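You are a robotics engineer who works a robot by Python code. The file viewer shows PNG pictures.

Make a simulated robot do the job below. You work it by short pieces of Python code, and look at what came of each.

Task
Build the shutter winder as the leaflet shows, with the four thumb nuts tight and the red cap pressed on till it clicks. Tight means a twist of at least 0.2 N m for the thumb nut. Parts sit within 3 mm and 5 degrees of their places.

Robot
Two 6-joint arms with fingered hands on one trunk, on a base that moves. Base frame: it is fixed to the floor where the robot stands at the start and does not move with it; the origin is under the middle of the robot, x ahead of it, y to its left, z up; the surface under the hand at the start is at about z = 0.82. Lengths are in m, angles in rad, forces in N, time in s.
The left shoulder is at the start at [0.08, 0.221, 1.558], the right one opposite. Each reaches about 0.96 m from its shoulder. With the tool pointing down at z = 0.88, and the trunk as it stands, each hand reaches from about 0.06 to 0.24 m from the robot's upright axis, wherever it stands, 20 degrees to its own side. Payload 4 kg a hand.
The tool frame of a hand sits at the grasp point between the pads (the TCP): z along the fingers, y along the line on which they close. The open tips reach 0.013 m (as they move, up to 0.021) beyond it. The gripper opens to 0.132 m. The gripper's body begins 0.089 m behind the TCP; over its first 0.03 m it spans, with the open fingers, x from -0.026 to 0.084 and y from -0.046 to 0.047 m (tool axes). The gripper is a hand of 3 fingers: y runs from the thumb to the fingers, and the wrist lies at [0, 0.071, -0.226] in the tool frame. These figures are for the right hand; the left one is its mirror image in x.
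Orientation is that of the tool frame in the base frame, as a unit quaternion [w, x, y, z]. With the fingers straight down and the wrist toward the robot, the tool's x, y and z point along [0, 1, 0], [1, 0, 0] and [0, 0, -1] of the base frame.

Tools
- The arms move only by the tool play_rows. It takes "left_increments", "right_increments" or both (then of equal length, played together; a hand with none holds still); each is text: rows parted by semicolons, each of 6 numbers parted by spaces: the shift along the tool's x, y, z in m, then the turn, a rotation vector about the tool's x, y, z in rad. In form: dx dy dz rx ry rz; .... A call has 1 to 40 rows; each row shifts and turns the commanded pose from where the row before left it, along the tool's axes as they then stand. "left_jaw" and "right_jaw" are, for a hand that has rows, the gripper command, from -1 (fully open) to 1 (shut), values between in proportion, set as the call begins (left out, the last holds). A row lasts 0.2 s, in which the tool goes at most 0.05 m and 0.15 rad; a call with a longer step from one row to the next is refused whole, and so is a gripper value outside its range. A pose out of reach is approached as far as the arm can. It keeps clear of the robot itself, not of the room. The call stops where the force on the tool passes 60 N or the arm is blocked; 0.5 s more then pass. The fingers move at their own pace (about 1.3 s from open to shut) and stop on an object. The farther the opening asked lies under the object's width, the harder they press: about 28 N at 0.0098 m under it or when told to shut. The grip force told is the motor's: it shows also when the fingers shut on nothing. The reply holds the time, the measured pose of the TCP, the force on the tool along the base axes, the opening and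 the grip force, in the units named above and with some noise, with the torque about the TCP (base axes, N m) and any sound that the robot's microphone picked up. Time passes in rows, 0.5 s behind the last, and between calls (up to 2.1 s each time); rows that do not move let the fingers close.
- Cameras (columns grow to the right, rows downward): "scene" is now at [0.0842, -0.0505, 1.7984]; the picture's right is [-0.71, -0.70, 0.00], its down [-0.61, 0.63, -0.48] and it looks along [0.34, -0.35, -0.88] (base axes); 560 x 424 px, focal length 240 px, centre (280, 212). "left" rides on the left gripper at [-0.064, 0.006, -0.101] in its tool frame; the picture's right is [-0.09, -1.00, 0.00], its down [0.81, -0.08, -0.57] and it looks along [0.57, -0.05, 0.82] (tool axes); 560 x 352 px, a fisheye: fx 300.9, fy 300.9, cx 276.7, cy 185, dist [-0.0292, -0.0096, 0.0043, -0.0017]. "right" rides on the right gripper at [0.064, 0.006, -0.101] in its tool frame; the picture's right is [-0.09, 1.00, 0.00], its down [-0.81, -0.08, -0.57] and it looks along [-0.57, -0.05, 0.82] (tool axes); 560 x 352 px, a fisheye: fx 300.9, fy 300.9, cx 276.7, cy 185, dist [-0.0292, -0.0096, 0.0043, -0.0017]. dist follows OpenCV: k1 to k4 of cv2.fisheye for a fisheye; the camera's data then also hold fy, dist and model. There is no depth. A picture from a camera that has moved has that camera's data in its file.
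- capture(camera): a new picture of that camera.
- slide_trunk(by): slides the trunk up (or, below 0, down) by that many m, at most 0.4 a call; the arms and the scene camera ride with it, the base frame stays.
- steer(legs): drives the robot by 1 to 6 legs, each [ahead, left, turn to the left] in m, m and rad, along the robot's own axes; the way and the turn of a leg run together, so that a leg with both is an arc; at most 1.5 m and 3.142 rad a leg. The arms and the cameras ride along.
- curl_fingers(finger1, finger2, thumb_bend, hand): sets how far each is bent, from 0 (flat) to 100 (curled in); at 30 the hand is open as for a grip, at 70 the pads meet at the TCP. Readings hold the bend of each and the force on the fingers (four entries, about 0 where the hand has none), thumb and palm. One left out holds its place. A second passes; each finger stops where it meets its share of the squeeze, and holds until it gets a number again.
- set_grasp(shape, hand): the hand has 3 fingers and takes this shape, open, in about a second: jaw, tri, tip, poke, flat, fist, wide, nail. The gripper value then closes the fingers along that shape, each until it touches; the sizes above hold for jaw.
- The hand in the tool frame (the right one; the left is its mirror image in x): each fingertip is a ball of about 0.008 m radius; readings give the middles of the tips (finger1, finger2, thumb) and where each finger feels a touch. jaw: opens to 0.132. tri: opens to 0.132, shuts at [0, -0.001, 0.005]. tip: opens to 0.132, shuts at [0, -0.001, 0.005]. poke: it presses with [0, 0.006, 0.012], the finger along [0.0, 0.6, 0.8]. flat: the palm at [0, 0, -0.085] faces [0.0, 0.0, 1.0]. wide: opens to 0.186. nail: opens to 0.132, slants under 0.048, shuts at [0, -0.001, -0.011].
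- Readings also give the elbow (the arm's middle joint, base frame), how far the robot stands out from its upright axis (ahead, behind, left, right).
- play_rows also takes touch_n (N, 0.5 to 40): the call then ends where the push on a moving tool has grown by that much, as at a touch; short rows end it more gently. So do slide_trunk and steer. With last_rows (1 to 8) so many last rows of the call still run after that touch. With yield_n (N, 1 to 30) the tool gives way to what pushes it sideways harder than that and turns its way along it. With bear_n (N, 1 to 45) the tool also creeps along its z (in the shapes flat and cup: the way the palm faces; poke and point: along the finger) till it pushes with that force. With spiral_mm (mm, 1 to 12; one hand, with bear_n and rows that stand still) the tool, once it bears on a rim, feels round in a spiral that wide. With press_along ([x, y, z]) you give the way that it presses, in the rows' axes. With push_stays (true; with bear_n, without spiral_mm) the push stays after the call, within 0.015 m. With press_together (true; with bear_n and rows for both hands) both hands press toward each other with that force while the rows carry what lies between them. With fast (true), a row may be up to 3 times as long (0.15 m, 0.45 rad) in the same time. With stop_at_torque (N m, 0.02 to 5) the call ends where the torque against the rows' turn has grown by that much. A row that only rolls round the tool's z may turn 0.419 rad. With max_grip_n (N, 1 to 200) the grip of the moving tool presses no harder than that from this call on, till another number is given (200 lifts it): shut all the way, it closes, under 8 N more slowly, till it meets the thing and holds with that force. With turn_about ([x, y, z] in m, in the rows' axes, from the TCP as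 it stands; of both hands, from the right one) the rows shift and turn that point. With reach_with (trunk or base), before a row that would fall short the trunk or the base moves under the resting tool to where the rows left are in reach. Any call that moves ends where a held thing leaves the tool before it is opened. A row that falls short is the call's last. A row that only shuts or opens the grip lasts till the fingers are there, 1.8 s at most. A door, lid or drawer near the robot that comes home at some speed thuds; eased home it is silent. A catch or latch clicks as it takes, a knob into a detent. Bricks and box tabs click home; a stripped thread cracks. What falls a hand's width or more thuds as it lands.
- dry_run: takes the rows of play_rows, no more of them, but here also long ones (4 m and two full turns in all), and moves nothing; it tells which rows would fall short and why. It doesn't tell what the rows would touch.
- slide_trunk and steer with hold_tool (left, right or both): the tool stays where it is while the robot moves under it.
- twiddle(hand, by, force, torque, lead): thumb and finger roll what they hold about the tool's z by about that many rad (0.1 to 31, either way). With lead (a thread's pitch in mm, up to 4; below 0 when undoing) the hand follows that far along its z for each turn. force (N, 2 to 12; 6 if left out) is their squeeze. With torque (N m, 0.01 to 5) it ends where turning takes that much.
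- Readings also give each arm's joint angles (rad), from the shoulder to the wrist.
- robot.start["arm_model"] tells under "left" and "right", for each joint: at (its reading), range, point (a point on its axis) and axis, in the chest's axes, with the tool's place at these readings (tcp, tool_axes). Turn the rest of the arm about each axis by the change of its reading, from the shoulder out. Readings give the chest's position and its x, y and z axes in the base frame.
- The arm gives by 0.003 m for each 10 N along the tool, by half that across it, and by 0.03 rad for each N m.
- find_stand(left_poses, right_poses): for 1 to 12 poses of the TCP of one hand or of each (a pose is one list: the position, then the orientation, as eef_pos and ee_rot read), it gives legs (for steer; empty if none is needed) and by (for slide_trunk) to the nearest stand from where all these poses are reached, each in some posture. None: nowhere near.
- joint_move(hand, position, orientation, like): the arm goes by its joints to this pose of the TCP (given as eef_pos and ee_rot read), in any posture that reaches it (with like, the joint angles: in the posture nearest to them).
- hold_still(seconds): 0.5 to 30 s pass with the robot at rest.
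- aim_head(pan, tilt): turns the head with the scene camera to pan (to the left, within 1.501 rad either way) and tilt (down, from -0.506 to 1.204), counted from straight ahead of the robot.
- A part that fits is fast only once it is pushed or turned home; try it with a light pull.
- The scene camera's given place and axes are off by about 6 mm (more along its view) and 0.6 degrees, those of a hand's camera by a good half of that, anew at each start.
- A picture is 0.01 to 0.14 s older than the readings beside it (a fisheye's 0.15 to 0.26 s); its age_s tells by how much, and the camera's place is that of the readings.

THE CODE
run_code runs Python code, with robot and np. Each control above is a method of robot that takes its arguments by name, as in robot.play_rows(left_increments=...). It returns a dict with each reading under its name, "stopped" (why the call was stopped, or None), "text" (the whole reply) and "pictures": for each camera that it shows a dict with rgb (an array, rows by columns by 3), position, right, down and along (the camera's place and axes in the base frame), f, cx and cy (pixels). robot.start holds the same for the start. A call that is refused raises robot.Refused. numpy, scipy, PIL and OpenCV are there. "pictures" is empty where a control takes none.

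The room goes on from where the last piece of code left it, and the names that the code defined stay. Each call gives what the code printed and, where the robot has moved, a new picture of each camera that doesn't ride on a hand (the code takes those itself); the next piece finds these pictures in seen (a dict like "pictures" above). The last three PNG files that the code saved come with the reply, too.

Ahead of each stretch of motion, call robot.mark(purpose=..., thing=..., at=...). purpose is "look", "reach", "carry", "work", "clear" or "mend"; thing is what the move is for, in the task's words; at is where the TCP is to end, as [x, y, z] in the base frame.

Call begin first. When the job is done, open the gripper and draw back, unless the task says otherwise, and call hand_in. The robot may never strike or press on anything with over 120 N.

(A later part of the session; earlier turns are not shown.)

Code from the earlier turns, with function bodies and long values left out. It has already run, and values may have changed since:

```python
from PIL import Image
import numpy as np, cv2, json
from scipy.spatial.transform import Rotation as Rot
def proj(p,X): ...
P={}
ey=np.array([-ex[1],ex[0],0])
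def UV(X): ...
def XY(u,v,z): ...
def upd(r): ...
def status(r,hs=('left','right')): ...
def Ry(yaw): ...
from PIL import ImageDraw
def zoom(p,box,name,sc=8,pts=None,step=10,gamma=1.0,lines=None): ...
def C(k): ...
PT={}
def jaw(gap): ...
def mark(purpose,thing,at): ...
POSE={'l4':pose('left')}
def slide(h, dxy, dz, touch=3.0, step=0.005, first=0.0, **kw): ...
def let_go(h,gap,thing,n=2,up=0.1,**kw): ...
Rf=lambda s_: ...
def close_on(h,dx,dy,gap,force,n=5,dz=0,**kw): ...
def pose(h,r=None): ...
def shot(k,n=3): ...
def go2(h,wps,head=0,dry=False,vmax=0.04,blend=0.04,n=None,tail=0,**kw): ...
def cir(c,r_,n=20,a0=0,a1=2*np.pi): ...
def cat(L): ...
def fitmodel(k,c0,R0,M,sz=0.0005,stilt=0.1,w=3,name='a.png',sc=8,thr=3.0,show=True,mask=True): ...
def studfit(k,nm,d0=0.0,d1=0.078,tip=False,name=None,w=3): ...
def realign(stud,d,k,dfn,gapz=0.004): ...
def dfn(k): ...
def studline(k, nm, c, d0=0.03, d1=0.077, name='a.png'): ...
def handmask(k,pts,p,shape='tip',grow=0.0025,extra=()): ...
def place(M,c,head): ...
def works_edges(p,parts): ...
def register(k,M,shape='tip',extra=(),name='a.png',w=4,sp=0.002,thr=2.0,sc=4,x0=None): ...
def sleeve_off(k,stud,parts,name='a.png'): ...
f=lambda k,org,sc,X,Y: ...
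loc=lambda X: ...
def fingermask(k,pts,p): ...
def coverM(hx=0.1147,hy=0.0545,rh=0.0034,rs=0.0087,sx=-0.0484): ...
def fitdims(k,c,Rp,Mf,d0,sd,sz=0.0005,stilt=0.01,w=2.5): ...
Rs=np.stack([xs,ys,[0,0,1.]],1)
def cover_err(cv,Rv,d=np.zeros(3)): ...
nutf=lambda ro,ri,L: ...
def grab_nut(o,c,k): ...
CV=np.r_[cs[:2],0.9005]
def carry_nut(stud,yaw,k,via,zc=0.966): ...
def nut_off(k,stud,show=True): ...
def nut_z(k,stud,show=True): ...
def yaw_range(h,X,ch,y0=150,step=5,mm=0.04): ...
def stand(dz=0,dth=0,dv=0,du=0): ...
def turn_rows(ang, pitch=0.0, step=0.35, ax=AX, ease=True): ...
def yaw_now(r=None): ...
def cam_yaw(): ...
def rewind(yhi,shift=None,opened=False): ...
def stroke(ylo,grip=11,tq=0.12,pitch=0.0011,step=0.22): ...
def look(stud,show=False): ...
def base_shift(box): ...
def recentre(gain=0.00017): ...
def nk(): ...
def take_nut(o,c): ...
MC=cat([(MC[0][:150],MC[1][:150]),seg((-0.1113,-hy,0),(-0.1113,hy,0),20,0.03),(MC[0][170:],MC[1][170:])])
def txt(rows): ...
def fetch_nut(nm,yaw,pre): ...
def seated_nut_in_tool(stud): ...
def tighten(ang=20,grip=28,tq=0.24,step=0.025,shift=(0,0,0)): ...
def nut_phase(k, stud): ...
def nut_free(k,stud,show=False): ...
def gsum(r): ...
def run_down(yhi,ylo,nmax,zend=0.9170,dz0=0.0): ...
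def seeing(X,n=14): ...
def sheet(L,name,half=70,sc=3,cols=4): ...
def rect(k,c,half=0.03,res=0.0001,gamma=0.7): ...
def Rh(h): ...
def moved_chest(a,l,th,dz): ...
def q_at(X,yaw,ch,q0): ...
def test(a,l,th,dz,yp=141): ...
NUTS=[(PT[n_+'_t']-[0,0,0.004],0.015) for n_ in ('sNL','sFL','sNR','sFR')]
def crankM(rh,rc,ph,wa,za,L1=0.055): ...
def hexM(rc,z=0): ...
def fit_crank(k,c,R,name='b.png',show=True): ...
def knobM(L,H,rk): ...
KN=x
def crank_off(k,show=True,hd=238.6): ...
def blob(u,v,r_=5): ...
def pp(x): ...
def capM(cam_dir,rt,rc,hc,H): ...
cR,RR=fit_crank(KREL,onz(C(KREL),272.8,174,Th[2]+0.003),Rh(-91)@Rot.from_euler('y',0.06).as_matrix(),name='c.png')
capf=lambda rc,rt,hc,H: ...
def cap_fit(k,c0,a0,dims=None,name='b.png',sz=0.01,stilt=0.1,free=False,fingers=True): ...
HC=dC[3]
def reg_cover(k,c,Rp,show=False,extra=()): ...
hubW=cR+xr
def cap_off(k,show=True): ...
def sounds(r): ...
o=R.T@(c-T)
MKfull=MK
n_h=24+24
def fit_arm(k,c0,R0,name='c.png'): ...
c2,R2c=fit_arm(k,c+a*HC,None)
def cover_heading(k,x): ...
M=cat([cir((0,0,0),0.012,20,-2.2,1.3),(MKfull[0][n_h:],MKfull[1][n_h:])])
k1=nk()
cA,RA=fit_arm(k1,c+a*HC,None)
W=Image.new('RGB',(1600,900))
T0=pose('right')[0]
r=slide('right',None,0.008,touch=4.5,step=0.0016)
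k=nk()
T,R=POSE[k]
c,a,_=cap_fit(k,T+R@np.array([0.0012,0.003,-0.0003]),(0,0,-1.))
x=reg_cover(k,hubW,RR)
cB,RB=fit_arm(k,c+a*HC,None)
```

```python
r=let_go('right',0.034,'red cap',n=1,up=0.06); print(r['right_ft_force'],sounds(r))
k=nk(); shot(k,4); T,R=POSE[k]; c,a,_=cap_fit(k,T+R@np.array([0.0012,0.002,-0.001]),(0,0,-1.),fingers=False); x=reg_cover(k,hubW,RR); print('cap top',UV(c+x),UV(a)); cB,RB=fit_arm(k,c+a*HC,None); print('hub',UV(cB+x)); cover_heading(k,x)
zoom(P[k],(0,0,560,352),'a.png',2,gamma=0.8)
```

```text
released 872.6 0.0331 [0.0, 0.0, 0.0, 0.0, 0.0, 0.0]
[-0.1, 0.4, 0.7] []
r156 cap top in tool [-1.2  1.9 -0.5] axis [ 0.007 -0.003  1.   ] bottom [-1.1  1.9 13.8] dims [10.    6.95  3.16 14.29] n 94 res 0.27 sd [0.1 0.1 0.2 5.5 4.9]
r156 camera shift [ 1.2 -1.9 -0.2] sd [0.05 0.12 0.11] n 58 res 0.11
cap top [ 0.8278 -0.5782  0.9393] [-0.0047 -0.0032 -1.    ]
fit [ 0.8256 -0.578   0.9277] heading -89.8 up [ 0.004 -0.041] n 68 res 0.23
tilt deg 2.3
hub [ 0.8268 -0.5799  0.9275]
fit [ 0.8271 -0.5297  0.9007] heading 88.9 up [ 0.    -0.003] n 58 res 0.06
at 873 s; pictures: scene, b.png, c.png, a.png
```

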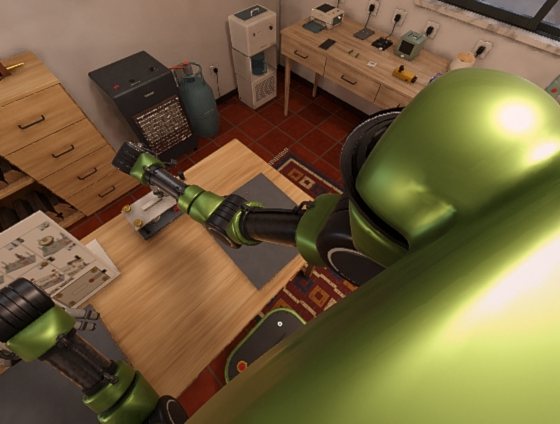

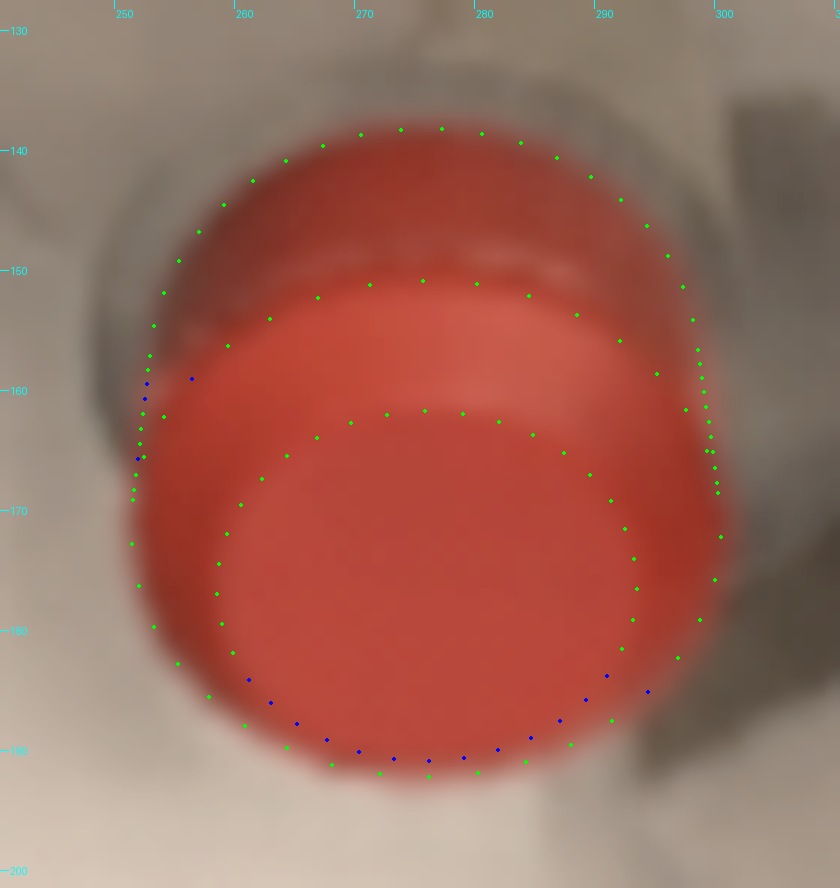

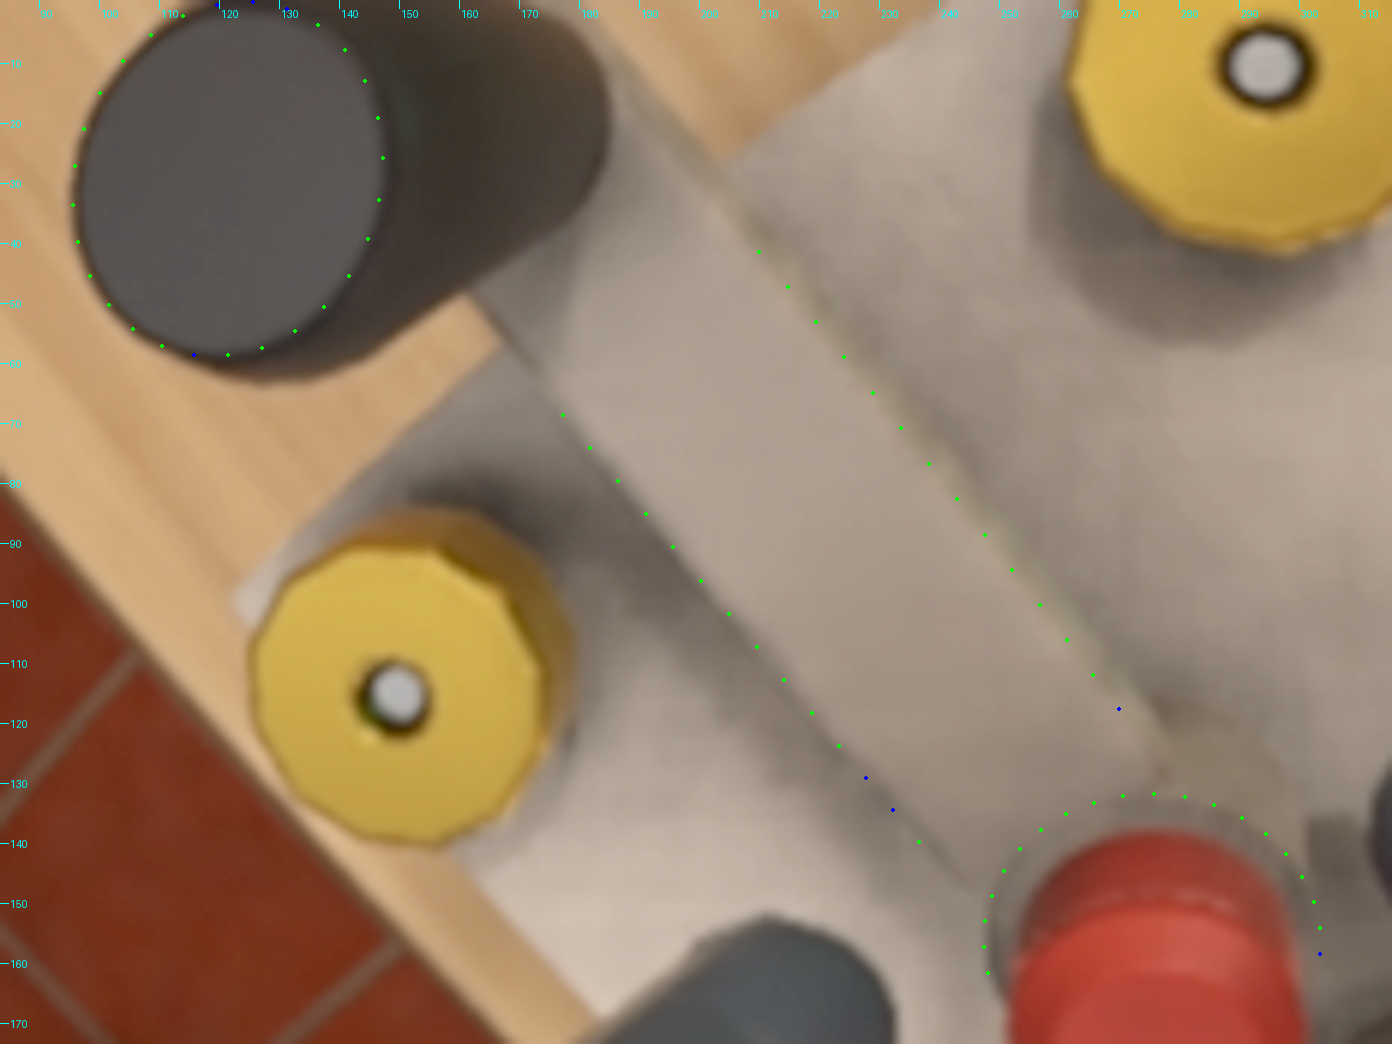

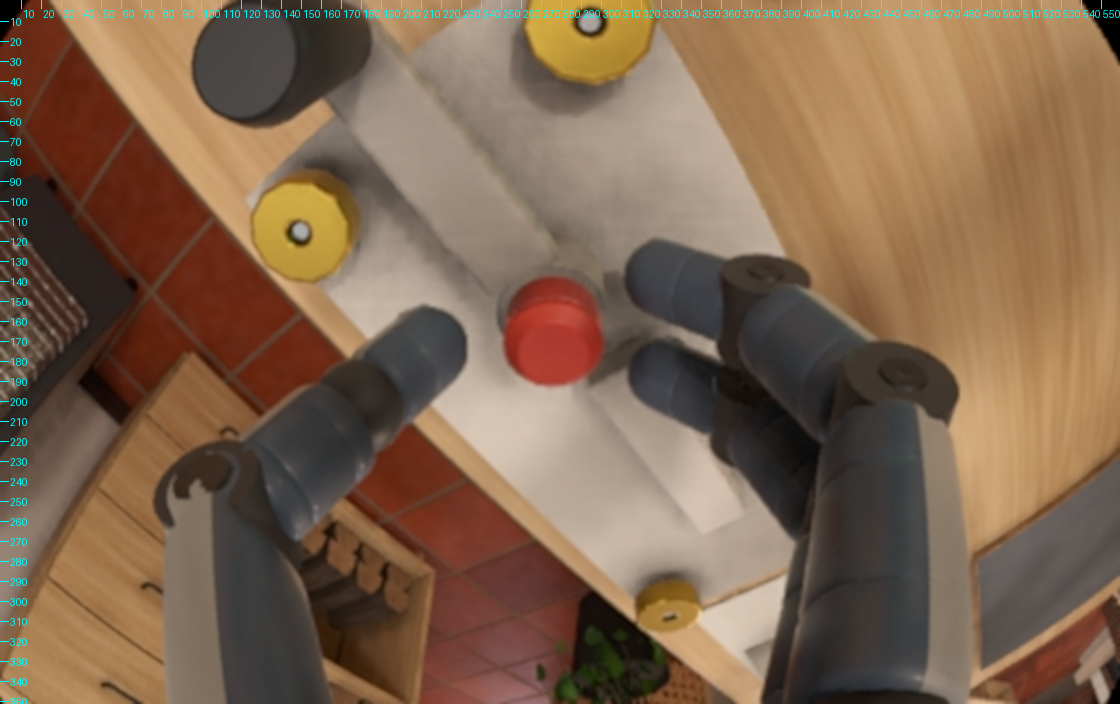

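```python
T,R=pose('right'); Te=XY(0.64,-0.575,0.995)
wps=[(np.r_[T[:2],0.992],R),(Te,Ry(112))]
mark('clear','shutter winder',Te)
r=go2('right',wps,blend=0.025,tail=2,right_jaw=jaw(0.09),max_grip_n=200); print(sounds(r))
k=nk(); shot(k,4); zoom(P[k],(0,0,560,352),'a.png',2,gamma=0.8); zoom(P[k],(170,210,450,352),'b.png',5,gamma=0.8)
shot('l98',4); zoom(P['l98'],(0,0,560,352),'c.png',2,gamma=0.8); status(r,('left',))
```

```text
t 875.5 stopped None
right uvz [ 0.6427 -0.5725  0.9935] yaw 111.8 tilt [-0.005  0.003] F [0.4, -0.2, 0.5] T [-0.01, -0.01, 0.0] gap 0.0899 gf 0.1
  err mm [ 2.7  2.5 -1.5] maxerr 0.0000 minmargin 0.07(end 0.07) elbow zmin 1.082 qend [-0.34  0.34  0.    1.76 -0.74 -1.94 -1.96]
[]
t 875.5 stopped None
left uvz [ 0.5676 -0.1979  1.0216] yaw -137.7 tilt [-0.008 -0.004] F [-0.4, -0.1, 0.2] T [0.03, -0.05, 0.03] gap 0.0709 gf 0.2
at 876 s; pictures: scene, a.png, b.png, c.png
```

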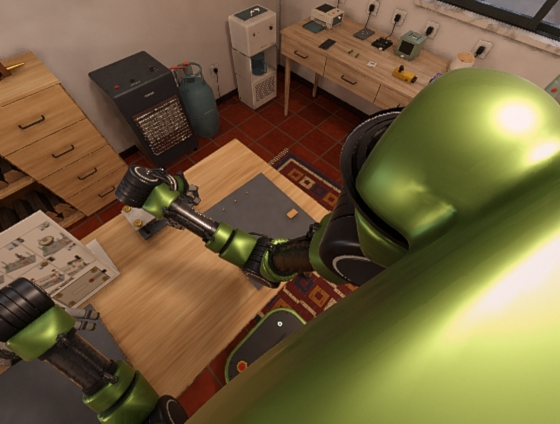

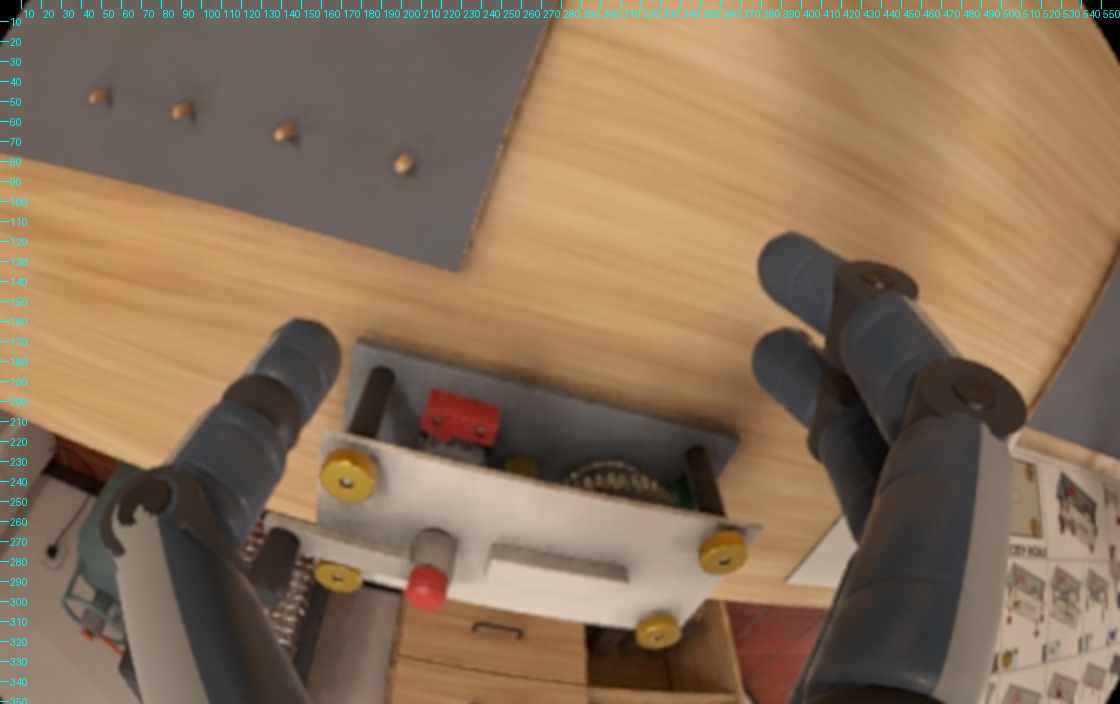

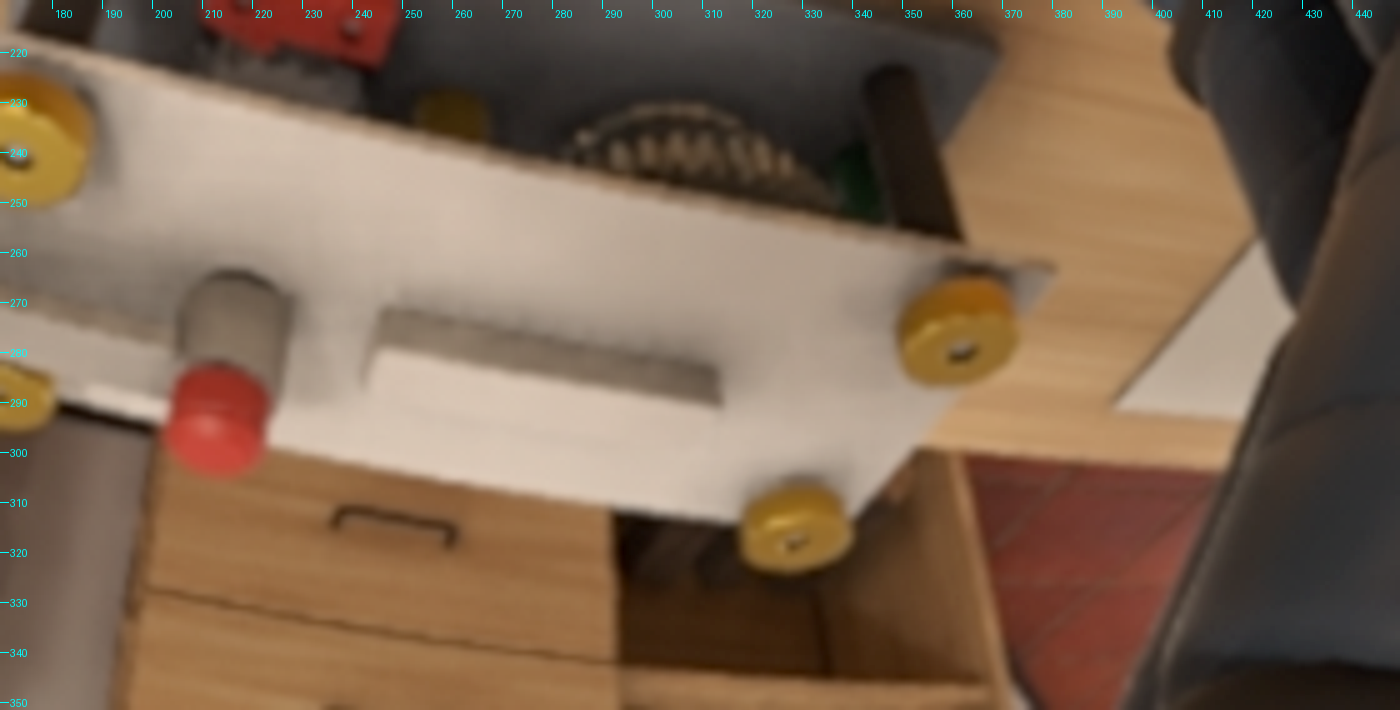

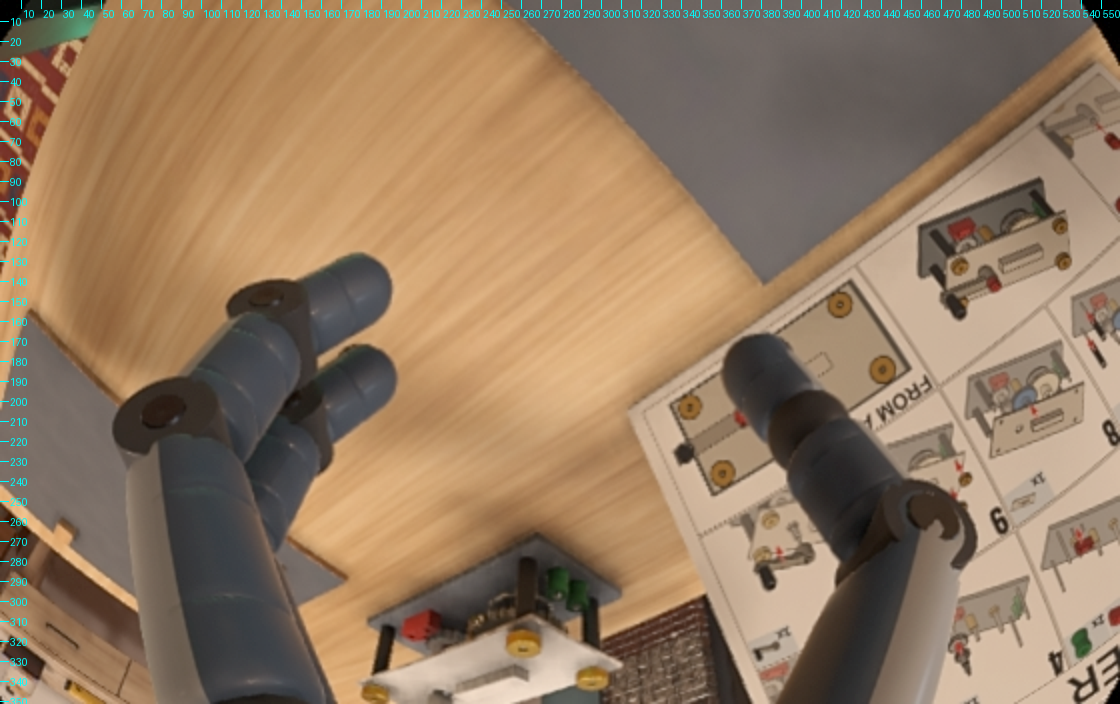

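```python
x=reg_cover(k,hubW,RR); p=C(k)
im=zoom(P[k],(115,165,385,335),None,5,gamma=0.7); d=ImageDraw.Draw(im)
def dots(X,col):
    for q in proj(p,X-x): X_,Y_=(q-[115,165]+0.5)*5; d.ellipse([X_-1.2,Y_-1.2,X_+1.2,Y_+1.2],fill=col)
for n_ in ('sNL','sFL','sNR','sFR'): dots(np.r_[PT[n_+'_t'][:2],0.9128]+cir((0,0,0),0.013,24)[0],(0,255,0))
for n_ in ('qL','qR'): dots(np.r_[PT[n_+'_t'][:2],0.8477]+cir((0,0,0),0.003,10)[0],(0,255,255))
dots(np.r_[PT['tip'][:2],0.9375]+cir((0,0,0),0.01,20)[0],(0,255,0))
dots(np.r_[PT['tip'][:2],0.9272]+MKfull[0][48:]@(Rh(-91.1)@Rot.from_euler('y',0.04).as_matrix()).T,(255,0,255))
im.save('a.png')
W=Image.new('RGB',(1600,600)); W.paste(zoom(P['l97'],(145,232,305,352),None,5,gamma=0.6),(0,0)); W.paste(zoom(P['l98'],(170,232,330,352),None,5,gamma=0.6),(800,0)); W.save('b.png')
```

```text
r157 camera shift [ 1.7 -2.  -0.5] sd [0.35 0.17 0.26] n 81 res 0.16
at 876 s; pictures: a.png, b.png
```

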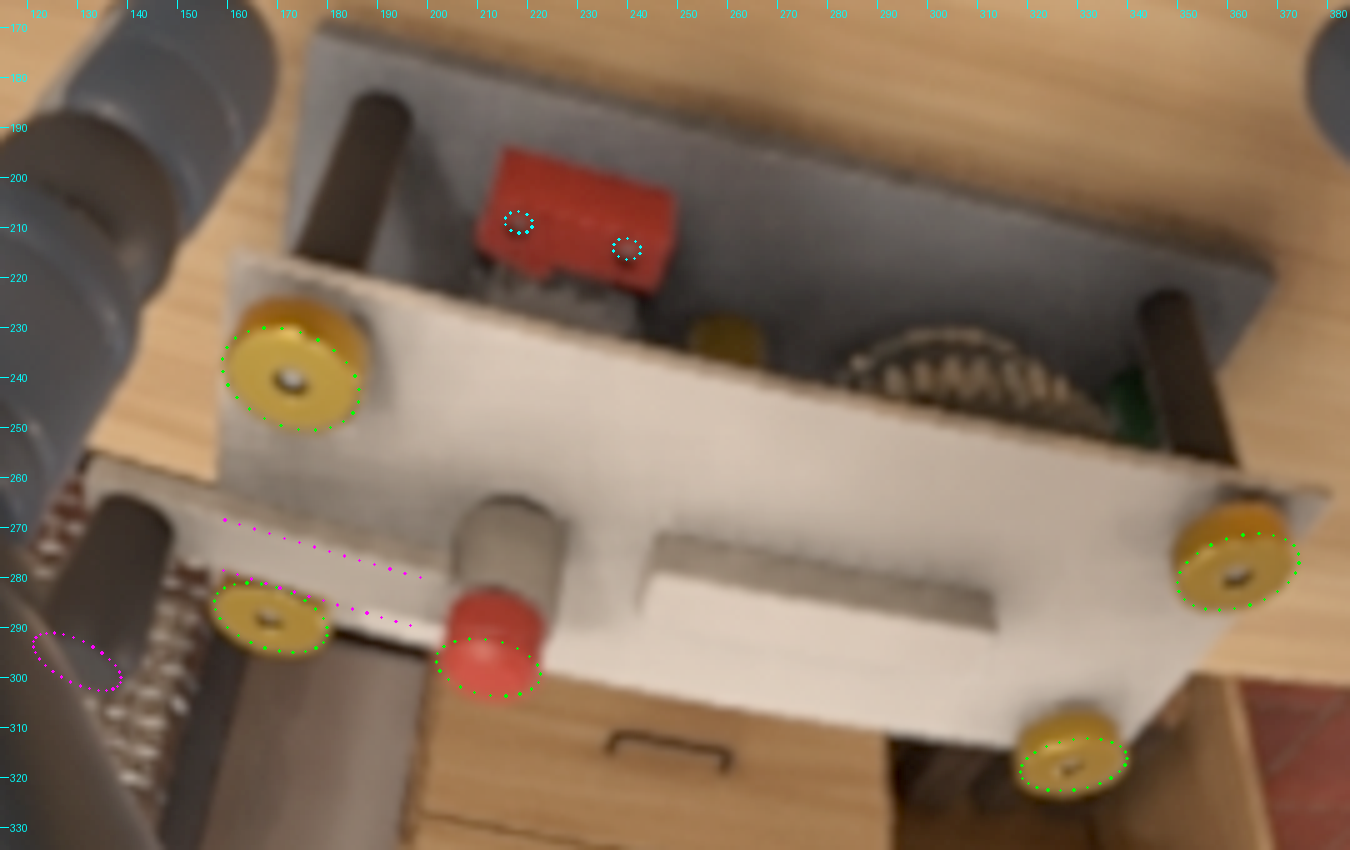

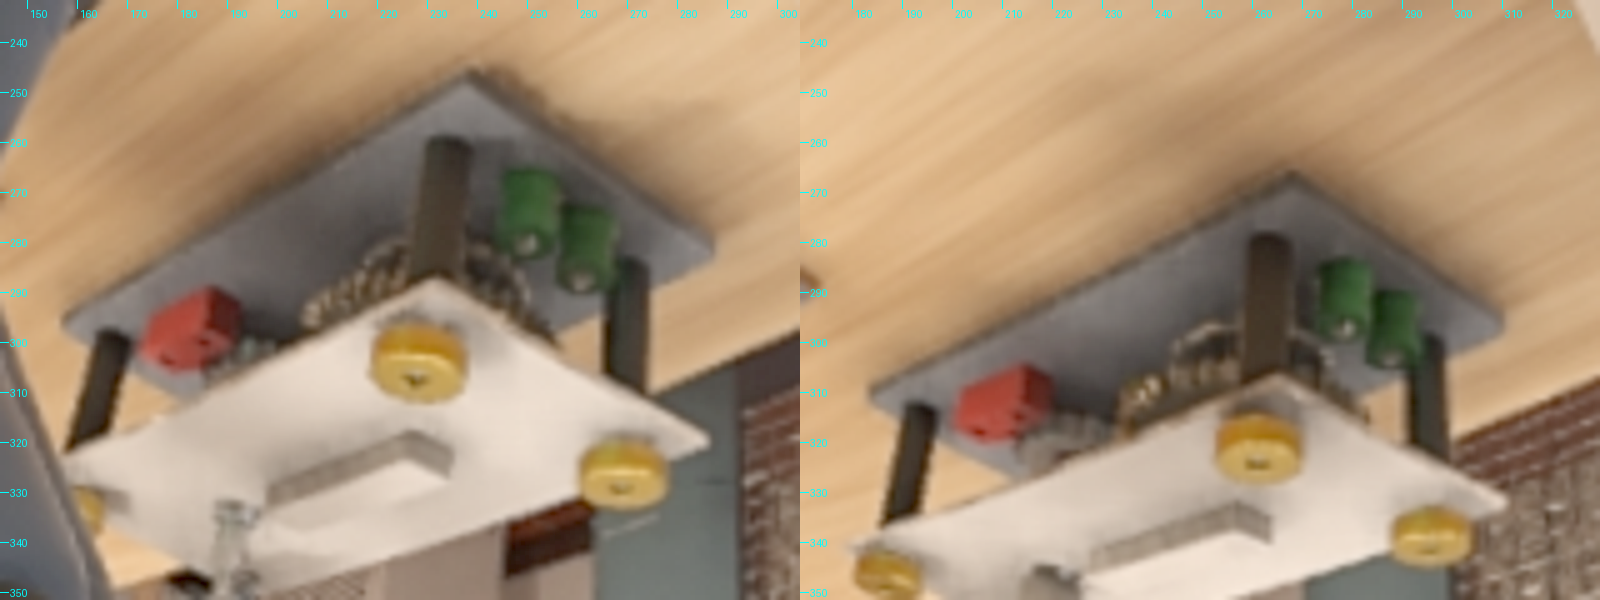

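Request:
hand_in()

```text
Handed in.
```

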